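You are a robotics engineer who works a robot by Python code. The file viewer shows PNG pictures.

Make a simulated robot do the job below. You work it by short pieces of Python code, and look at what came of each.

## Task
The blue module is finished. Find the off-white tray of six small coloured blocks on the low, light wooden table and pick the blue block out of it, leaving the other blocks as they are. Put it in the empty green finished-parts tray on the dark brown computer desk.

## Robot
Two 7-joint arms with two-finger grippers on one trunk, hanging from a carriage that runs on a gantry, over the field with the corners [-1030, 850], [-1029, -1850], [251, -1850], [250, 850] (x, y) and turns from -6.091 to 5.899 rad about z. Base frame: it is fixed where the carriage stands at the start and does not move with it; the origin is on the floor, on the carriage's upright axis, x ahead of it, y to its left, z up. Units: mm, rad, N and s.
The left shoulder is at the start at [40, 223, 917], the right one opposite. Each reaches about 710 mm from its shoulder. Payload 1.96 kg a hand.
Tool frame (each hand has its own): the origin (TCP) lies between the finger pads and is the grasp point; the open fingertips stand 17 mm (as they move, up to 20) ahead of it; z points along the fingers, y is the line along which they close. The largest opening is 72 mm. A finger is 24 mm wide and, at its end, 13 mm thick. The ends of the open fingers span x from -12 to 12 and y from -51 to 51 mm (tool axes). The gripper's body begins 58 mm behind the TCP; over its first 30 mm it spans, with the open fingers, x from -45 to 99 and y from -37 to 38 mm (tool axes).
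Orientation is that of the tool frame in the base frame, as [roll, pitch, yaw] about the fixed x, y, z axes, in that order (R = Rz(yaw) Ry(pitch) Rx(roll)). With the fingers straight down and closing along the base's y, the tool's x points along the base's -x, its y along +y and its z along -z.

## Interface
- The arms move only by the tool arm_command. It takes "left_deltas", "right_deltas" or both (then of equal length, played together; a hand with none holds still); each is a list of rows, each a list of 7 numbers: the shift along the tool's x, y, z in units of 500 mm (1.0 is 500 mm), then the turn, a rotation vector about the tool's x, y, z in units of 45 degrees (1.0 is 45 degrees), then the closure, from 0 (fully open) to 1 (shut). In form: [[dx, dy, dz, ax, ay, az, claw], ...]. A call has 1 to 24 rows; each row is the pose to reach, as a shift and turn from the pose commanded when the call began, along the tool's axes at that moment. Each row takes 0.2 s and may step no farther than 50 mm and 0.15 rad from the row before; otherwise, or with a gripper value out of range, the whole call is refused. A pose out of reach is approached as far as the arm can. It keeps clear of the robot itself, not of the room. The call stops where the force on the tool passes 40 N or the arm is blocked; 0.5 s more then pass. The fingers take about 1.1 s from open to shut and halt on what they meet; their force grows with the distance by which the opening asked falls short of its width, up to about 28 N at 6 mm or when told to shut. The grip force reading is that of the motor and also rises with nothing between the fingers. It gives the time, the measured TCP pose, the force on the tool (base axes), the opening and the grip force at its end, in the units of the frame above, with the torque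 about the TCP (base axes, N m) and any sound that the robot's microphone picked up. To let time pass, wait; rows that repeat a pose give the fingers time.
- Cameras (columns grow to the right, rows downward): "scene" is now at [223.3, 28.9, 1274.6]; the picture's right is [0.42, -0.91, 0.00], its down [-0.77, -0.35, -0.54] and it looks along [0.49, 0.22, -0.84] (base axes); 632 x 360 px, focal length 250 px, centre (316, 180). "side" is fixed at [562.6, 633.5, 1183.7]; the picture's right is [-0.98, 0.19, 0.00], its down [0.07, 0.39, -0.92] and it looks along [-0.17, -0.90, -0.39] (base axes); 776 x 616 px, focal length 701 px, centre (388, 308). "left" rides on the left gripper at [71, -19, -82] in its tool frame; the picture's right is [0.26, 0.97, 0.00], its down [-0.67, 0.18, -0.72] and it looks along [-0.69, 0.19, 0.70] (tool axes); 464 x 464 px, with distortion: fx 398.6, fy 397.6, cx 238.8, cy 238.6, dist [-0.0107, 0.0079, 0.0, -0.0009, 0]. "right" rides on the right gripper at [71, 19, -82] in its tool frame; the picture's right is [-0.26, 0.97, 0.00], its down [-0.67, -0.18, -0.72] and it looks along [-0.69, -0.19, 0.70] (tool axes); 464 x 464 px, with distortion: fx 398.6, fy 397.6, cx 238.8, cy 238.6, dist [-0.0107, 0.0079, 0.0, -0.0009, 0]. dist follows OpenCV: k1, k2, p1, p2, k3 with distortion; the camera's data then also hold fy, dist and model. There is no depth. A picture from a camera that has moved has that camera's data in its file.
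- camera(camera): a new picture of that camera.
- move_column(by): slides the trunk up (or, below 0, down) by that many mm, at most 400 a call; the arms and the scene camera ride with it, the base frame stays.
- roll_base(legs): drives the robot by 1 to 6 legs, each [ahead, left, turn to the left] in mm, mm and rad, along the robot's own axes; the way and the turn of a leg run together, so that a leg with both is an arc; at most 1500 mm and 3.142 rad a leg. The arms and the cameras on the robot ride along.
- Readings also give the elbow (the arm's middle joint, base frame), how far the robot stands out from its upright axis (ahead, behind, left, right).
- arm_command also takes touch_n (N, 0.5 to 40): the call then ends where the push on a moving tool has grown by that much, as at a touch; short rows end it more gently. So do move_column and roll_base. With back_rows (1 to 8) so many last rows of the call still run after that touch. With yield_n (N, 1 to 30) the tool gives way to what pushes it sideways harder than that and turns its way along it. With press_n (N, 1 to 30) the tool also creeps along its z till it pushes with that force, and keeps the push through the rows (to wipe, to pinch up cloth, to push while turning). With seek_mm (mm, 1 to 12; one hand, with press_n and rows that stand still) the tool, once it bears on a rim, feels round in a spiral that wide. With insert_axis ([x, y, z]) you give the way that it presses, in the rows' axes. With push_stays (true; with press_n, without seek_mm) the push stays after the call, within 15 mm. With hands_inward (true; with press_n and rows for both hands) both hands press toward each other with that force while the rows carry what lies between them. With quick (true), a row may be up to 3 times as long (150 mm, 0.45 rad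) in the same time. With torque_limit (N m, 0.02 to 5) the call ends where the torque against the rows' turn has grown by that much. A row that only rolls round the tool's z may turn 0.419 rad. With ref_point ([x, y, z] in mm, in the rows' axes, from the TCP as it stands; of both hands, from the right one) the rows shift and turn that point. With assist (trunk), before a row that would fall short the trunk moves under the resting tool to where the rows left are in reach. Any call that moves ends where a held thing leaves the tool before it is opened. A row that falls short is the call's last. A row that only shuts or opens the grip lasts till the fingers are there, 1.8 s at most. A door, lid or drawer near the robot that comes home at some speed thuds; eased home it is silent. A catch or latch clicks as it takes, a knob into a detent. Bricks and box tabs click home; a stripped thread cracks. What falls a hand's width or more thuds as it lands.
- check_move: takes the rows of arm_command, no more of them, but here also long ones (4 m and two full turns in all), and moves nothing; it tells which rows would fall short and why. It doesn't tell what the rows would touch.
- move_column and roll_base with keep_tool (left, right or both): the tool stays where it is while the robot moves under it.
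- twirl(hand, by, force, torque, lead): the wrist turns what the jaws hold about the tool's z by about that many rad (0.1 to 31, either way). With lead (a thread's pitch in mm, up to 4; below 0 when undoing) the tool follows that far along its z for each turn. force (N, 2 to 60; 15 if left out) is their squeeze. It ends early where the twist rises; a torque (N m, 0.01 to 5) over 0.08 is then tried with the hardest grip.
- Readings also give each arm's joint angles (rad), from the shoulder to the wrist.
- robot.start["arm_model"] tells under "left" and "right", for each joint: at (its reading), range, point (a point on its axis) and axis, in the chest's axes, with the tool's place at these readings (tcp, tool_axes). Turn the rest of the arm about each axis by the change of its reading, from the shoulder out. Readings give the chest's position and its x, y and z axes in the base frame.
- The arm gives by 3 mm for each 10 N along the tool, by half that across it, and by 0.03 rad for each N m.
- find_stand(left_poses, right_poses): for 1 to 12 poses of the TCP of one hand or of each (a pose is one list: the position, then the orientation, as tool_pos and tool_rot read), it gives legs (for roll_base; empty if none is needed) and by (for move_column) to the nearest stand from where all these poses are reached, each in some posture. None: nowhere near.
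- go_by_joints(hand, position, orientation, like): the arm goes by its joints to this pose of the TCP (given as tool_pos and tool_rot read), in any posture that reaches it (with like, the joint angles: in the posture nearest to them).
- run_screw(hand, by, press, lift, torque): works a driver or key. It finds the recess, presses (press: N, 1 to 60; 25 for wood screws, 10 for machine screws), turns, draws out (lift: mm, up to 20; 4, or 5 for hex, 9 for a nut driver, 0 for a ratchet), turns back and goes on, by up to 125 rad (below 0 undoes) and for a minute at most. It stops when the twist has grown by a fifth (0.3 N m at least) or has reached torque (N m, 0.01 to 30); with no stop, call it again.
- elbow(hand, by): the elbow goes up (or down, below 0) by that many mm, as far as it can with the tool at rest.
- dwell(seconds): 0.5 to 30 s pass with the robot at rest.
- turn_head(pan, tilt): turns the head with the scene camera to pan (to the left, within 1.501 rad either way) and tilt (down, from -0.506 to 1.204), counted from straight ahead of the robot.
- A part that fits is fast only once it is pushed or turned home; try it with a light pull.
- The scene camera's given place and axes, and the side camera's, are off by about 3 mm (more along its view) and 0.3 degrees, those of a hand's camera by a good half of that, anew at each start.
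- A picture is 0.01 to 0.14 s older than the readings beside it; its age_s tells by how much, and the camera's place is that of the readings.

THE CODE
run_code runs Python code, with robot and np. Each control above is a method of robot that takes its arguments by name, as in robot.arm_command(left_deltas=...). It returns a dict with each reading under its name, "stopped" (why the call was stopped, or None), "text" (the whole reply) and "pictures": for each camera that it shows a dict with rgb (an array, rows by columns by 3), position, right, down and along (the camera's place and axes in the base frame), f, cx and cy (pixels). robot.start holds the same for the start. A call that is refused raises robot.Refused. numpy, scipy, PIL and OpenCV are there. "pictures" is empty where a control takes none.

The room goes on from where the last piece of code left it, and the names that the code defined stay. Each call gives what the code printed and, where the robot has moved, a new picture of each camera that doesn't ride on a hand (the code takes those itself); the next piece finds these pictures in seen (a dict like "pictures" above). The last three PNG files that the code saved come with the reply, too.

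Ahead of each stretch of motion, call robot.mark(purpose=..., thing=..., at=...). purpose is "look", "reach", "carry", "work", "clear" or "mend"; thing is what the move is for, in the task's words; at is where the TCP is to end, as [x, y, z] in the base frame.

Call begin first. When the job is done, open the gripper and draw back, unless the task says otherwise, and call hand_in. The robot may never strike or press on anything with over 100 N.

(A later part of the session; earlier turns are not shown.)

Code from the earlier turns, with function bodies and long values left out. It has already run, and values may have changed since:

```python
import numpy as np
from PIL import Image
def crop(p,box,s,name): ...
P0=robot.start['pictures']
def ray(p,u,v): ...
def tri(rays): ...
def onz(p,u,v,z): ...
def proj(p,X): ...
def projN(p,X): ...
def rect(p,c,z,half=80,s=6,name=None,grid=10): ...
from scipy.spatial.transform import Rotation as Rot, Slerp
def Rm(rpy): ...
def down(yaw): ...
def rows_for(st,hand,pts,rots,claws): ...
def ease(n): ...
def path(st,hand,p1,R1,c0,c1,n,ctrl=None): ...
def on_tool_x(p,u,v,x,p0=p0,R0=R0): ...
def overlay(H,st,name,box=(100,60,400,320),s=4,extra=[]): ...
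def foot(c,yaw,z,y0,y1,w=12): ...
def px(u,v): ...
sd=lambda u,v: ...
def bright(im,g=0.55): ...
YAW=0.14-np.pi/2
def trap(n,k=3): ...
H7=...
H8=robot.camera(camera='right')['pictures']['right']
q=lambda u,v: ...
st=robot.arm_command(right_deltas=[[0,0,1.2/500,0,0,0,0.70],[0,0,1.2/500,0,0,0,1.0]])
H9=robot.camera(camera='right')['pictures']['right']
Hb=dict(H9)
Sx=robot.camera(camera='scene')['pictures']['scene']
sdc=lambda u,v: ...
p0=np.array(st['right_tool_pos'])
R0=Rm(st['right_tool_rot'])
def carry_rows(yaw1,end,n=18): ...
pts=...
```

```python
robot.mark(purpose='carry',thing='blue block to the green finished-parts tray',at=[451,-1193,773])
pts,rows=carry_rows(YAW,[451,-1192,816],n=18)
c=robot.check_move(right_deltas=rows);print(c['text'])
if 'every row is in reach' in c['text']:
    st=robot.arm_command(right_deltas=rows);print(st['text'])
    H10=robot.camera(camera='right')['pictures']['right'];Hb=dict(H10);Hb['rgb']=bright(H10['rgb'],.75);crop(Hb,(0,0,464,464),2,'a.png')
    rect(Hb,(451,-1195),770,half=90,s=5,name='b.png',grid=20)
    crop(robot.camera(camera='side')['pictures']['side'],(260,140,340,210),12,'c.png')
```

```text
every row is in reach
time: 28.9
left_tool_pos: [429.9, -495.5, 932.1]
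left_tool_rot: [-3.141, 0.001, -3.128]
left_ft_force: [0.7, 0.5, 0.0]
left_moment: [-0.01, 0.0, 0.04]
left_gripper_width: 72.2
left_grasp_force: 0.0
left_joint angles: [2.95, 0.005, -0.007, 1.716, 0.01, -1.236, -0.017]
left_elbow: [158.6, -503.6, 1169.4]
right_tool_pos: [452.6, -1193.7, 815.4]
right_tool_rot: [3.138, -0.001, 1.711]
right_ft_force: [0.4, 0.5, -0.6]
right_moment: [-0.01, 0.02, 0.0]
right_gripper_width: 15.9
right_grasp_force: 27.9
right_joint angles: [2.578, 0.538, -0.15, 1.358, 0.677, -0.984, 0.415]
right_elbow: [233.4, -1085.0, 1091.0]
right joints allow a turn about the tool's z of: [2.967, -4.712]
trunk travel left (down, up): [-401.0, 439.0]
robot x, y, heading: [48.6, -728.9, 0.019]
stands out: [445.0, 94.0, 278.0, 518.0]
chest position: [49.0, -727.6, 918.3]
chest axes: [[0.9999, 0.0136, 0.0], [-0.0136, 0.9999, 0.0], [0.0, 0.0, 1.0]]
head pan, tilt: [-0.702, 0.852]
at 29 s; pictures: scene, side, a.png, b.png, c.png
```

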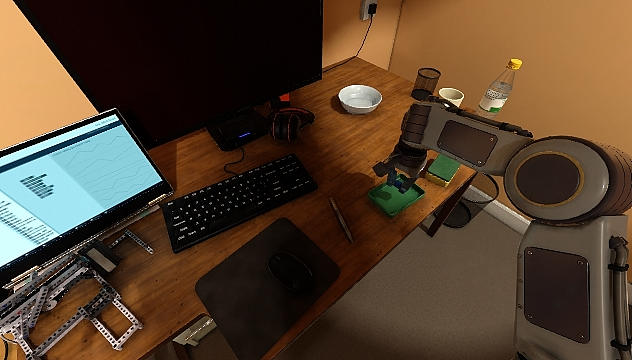

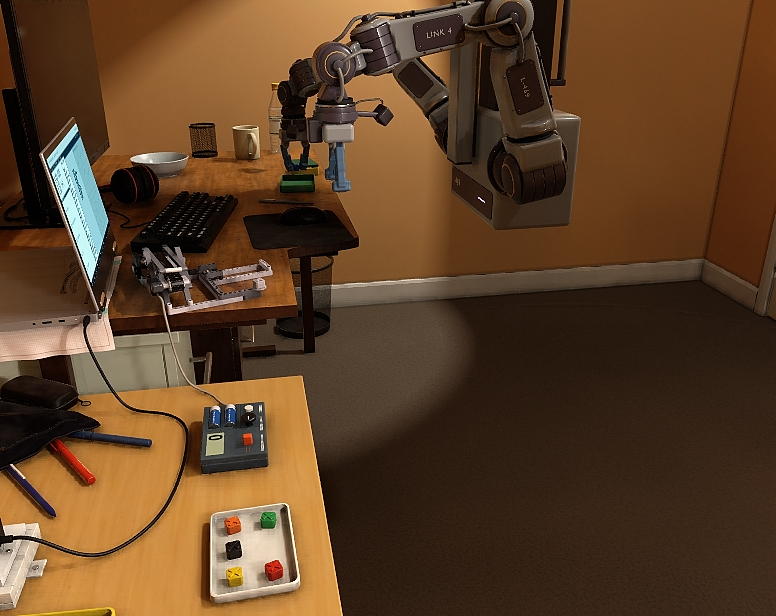

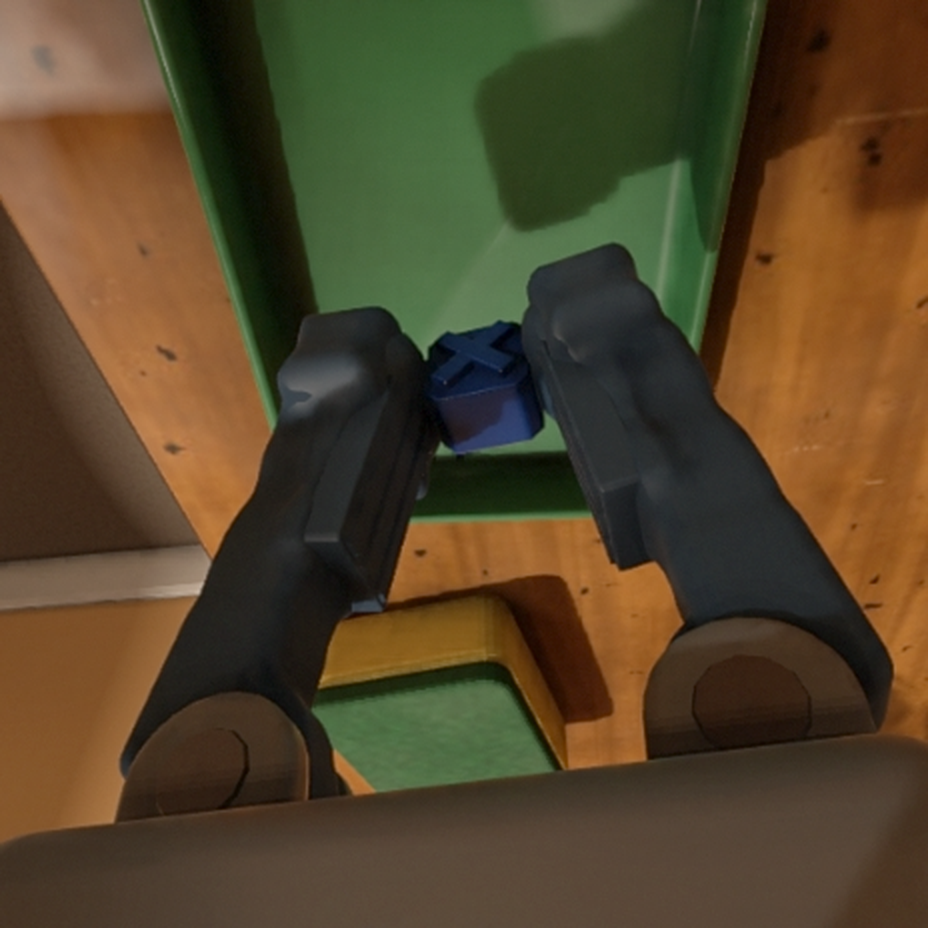

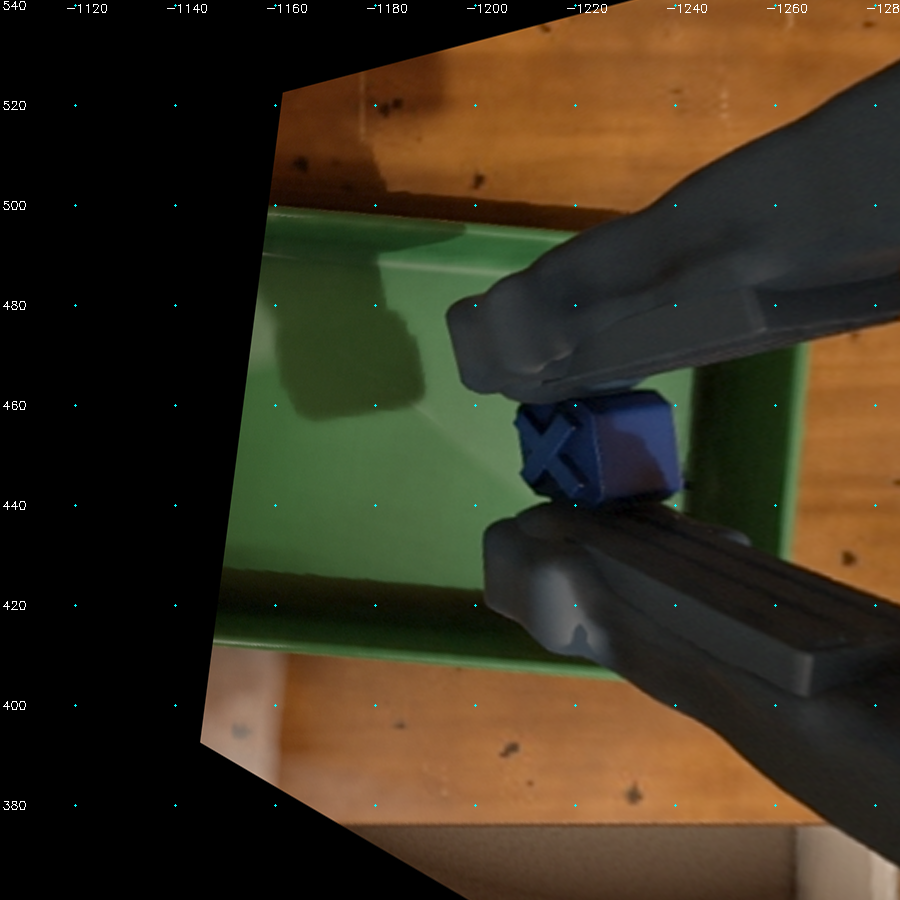

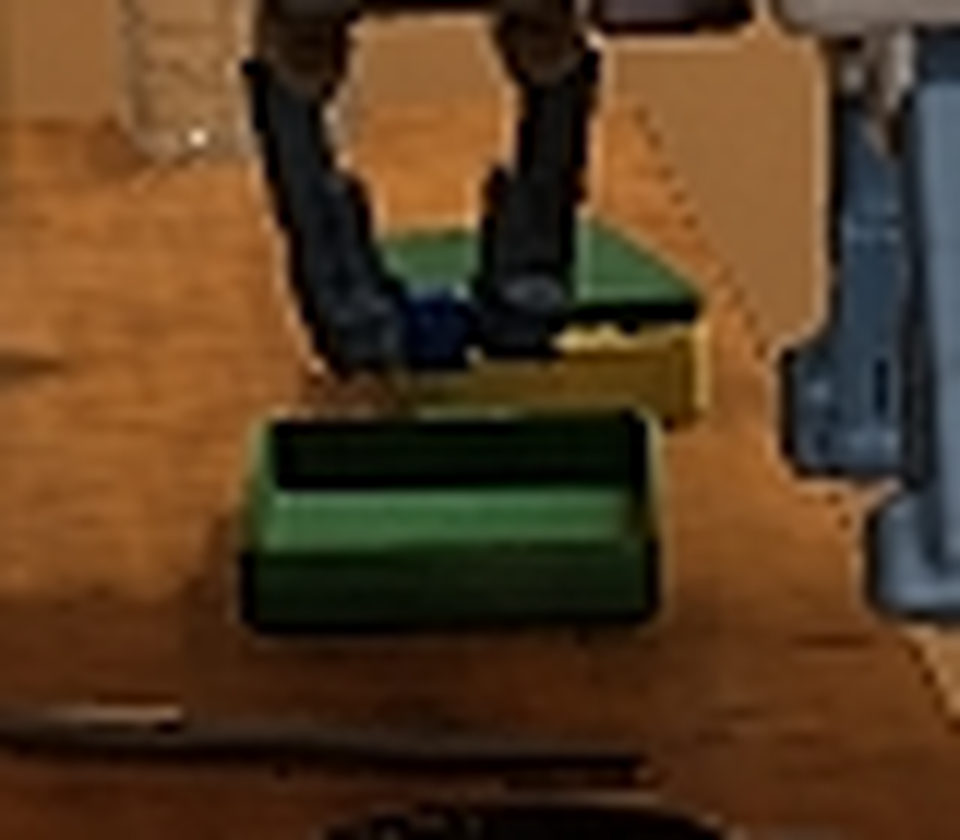

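```python
p0=np.array(st['right_tool_pos']);R0=Rm(st['right_tool_rot'])
robot.mark(purpose='carry',thing='blue block to the green finished-parts tray',at=[451,-1194,772])
pts=[[452,-1193.8,809],[451,-1194,799],[451,-1194,789],[451,-1194,781]]+[[451,-1194,z] for z in (777.5,775,773,771.5,770,768.5,767)]
rows=rows_for(st,'right',pts,[R0]*len(pts),[1.0]*len(pts))
st=robot.arm_command(right_deltas=rows,touch_n=2.5);print(st['text'])
H11=robot.camera(camera='right')['pictures']['right'];Hb=dict(H11);Hb['rgb']=bright(H11['rgb'],.7);crop(Hb,(0,0,464,464),2,'a.png')
```

```text
time: 31.6
left_tool_pos: [429.9, -495.5, 932.1]
left_tool_rot: [-3.141, 0.001, -3.128]
left_ft_force: [0.0, -0.5, 0.6]
left_moment: [0.0, 0.0, -0.02]
left_gripper_width: 72.2
left_grasp_force: 0.0
left_joint angles: [2.95, 0.005, -0.007, 1.716, 0.01, -1.236, -0.017]
left_elbow: [158.6, -503.6, 1169.4]
right_tool_pos: [451.6, -1192.0, 775.7]
right_tool_rot: [3.138, -0.001, 1.711]
right_ft_force: [-0.7, -0.2, 0.4]
right_moment: [-0.01, 0.02, 0.02]
right_gripper_width: 15.9
right_grasp_force: 27.6
right_joint angles: [2.524, 0.6, -0.117, 1.41, 0.644, -0.869, 0.449]
right_elbow: [238.1, -1094.7, 1076.8]
right joints allow a turn about the tool's z of: [2.967, -4.712]
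trunk travel left (down, up): [-401.0, 439.0]
robot x, y, heading: [48.6, -728.9, 0.019]
stands out: [443.0, 94.0, 278.0, 518.0]
chest position: [49.0, -727.6, 918.2]
chest axes: [[0.9999, 0.0136, 0.0], [-0.0136, 0.9999, 0.0], [0.0, 0.0, 1.0]]
head pan, tilt: [-0.702, 0.852]
stopped in row 8 (right hand): the force on the tool changed by as much as was asked; the commanded pose now lies on the row's line, as far along as the tool got
at 32 s; pictures: scene, side, a.png
```

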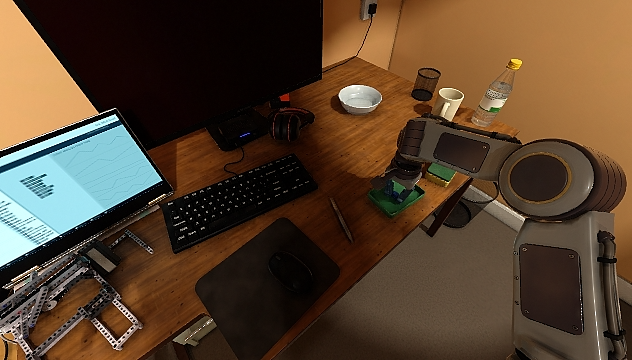

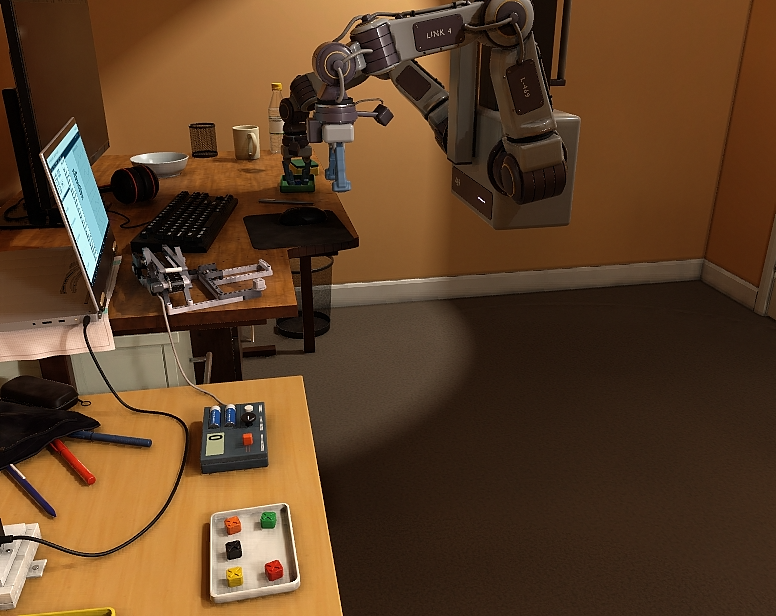

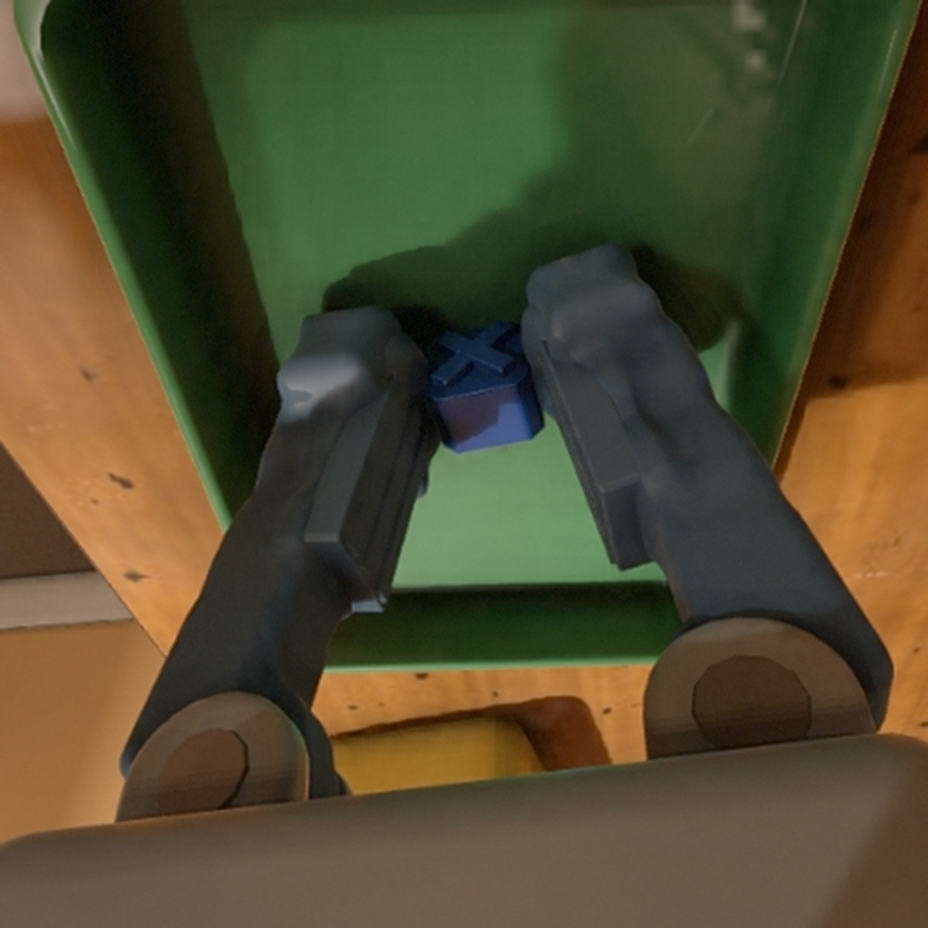

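```python
p0=np.array(st['right_tool_pos']);R0=Rm(st['right_tool_rot'])
end=np.array([420,-1140,900.])
robot.mark(purpose='clear',thing='blue block',at=[float(x) for x in end])
st=robot.arm_command(right_deltas=[[0,0,0,0,0,0,0.62]]);print(st['right_gripper_width'],st['right_grasp_force'],st['stopped'])
if st['right_gripper_width']>20:
    s=ease(8);pts=[];cl=[]
    for t in s:
        w=np.clip((t-0.3)/0.7,0,1);w=w*w*(3-2*w)
        pts.append([p0[0]+(end[0]-p0[0])*w,p0[1]+(end[1]-p0[1])*w,p0[2]+(end[2]-p0[2])*t]);cl.append(0.62*(1-np.clip((t-0.5)/0.4,0,1)))
    rows=rows_for({'right_tool_pos':p0,'right_tool_rot':R0.as_euler('xyz')},'right',pts,[R0]*8,cl)
    st=robot.arm_command(right_deltas=rows);print(st['text'])
H12=robot.camera(camera='right')['pictures']['right'];crop(H12,(0,0,464,464),2,'a.png')
crop(robot.camera(camera='scene')['pictures']['scene'],(250,130,480,310),4,'b.png')
D=robot.camera(camera='side')['pictures']['side']
Image.fromarray(np.hstack([P0['side']['rgb'][490:610,195:315],D['rgb'][490:610,195:315]])).resize((1200,600),Image.LANCZOS).save('c.png')
```

```text
27.6 0.1 None
time: 34.5
left_tool_pos: [429.9, -495.5, 932.1]
left_tool_rot: [-3.141, 0.001, -3.128]
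left_ft_force: [0.8, -0.5, 0.2]
left_moment: [0.01, 0.04, 0.0]
left_gripper_width: 72.2
left_grasp_force: 0.0
left_joint angles: [2.95, 0.005, -0.007, 1.716, 0.01, -1.236, -0.017]
left_elbow: [158.6, -503.6, 1169.4]
right_tool_pos: [419.5, -1140.7, 900.6]
right_tool_rot: [3.136, -0.004, 1.712]
right_ft_force: [-0.2, -0.3, 0.4]
right_moment: [-0.02, 0.01, -0.03]
right_gripper_width: 72.0
right_grasp_force: 0.0
right_joint angles: [2.862, 0.393, -0.148, 1.545, 0.801, -1.11, 0.433]
right_elbow: [183.3, -1051.0, 1140.5]
right joints allow a turn about the tool's z of: [2.967, -4.712]
trunk travel left (down, up): [-401.0, 439.0]
robot x, y, heading: [48.6, -728.9, 0.019]
stands out: [429.0, 94.0, 278.0, 467.0]
chest position: [49.0, -727.6, 918.3]
chest axes: [[0.9999, 0.0136, 0.0], [-0.0136, 0.9999, 0.0], [0.0, 0.0, 1.0]]
head pan, tilt: [-0.702, 0.852]
at 35 s; pictures: scene, side, a.png, b.png, c.png
```

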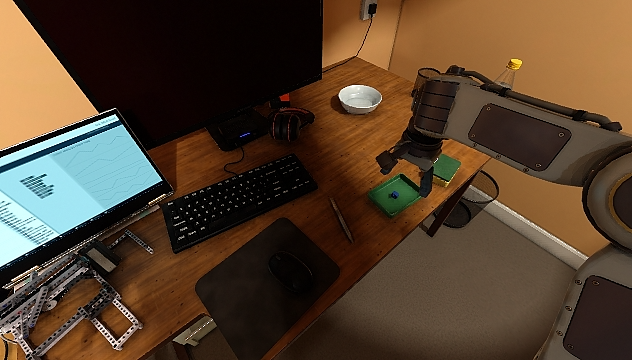

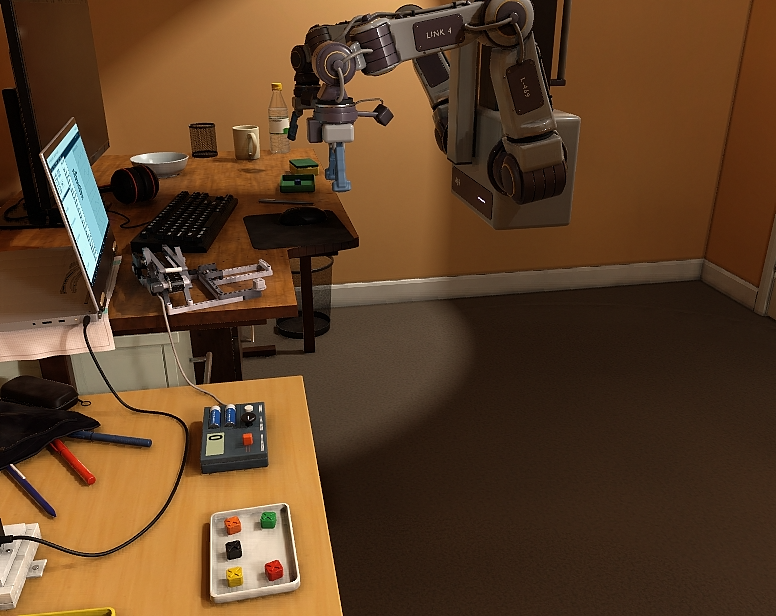

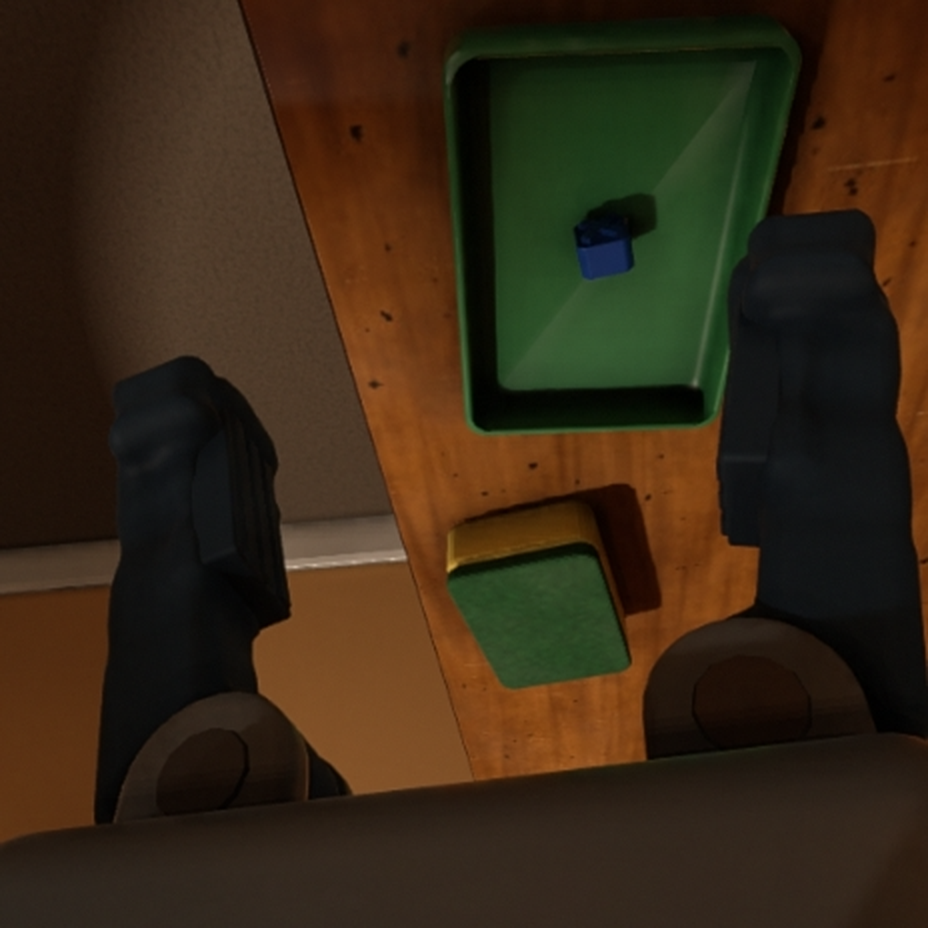

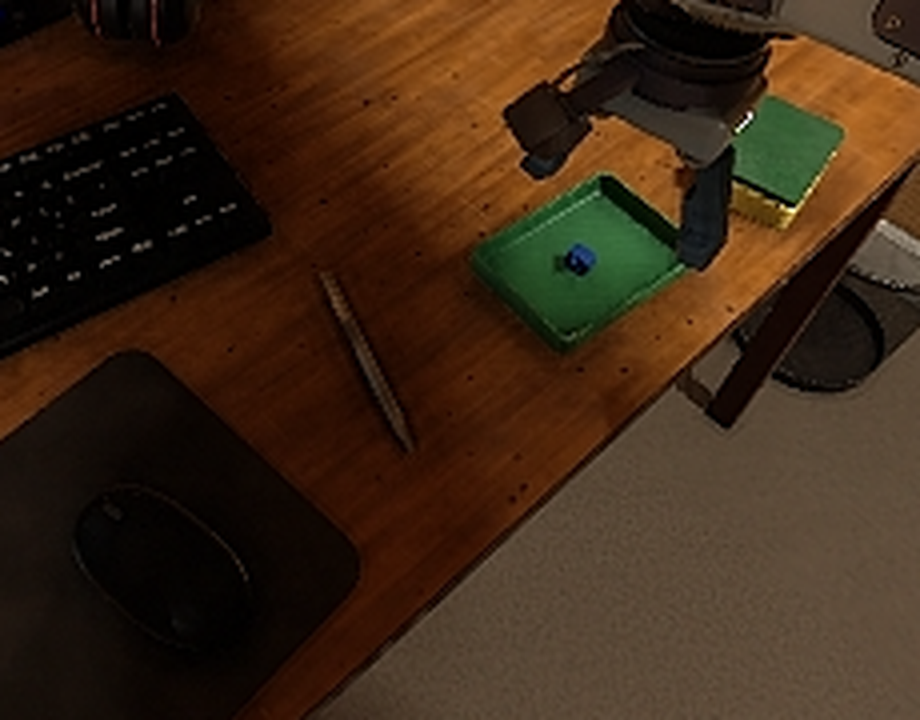

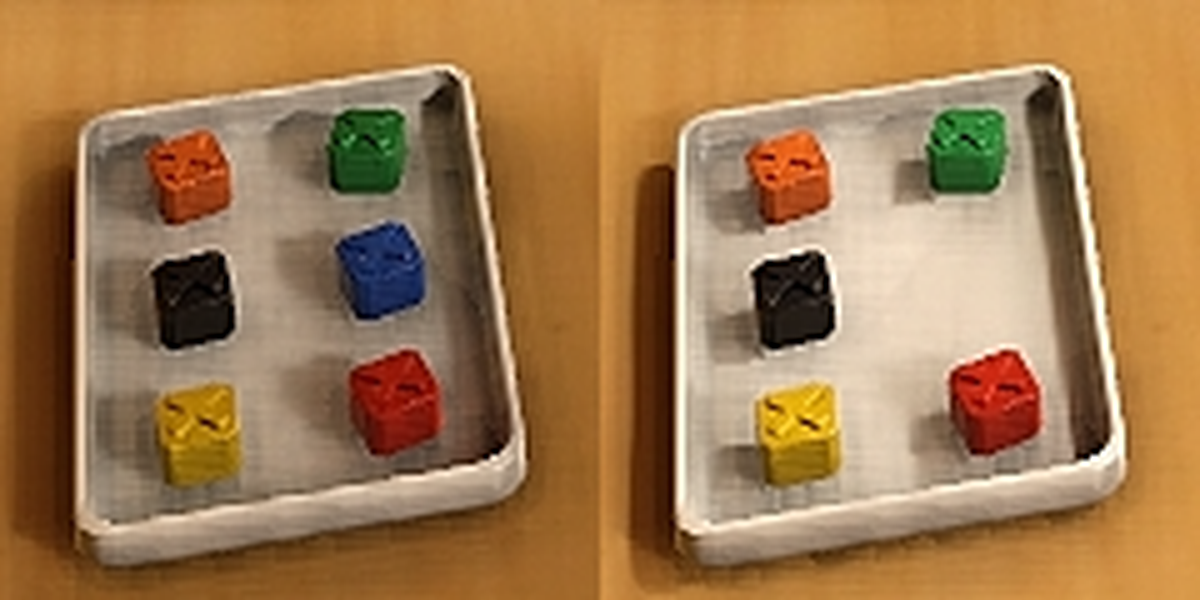

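Request:
hand_in()

```text
Handed in.
```

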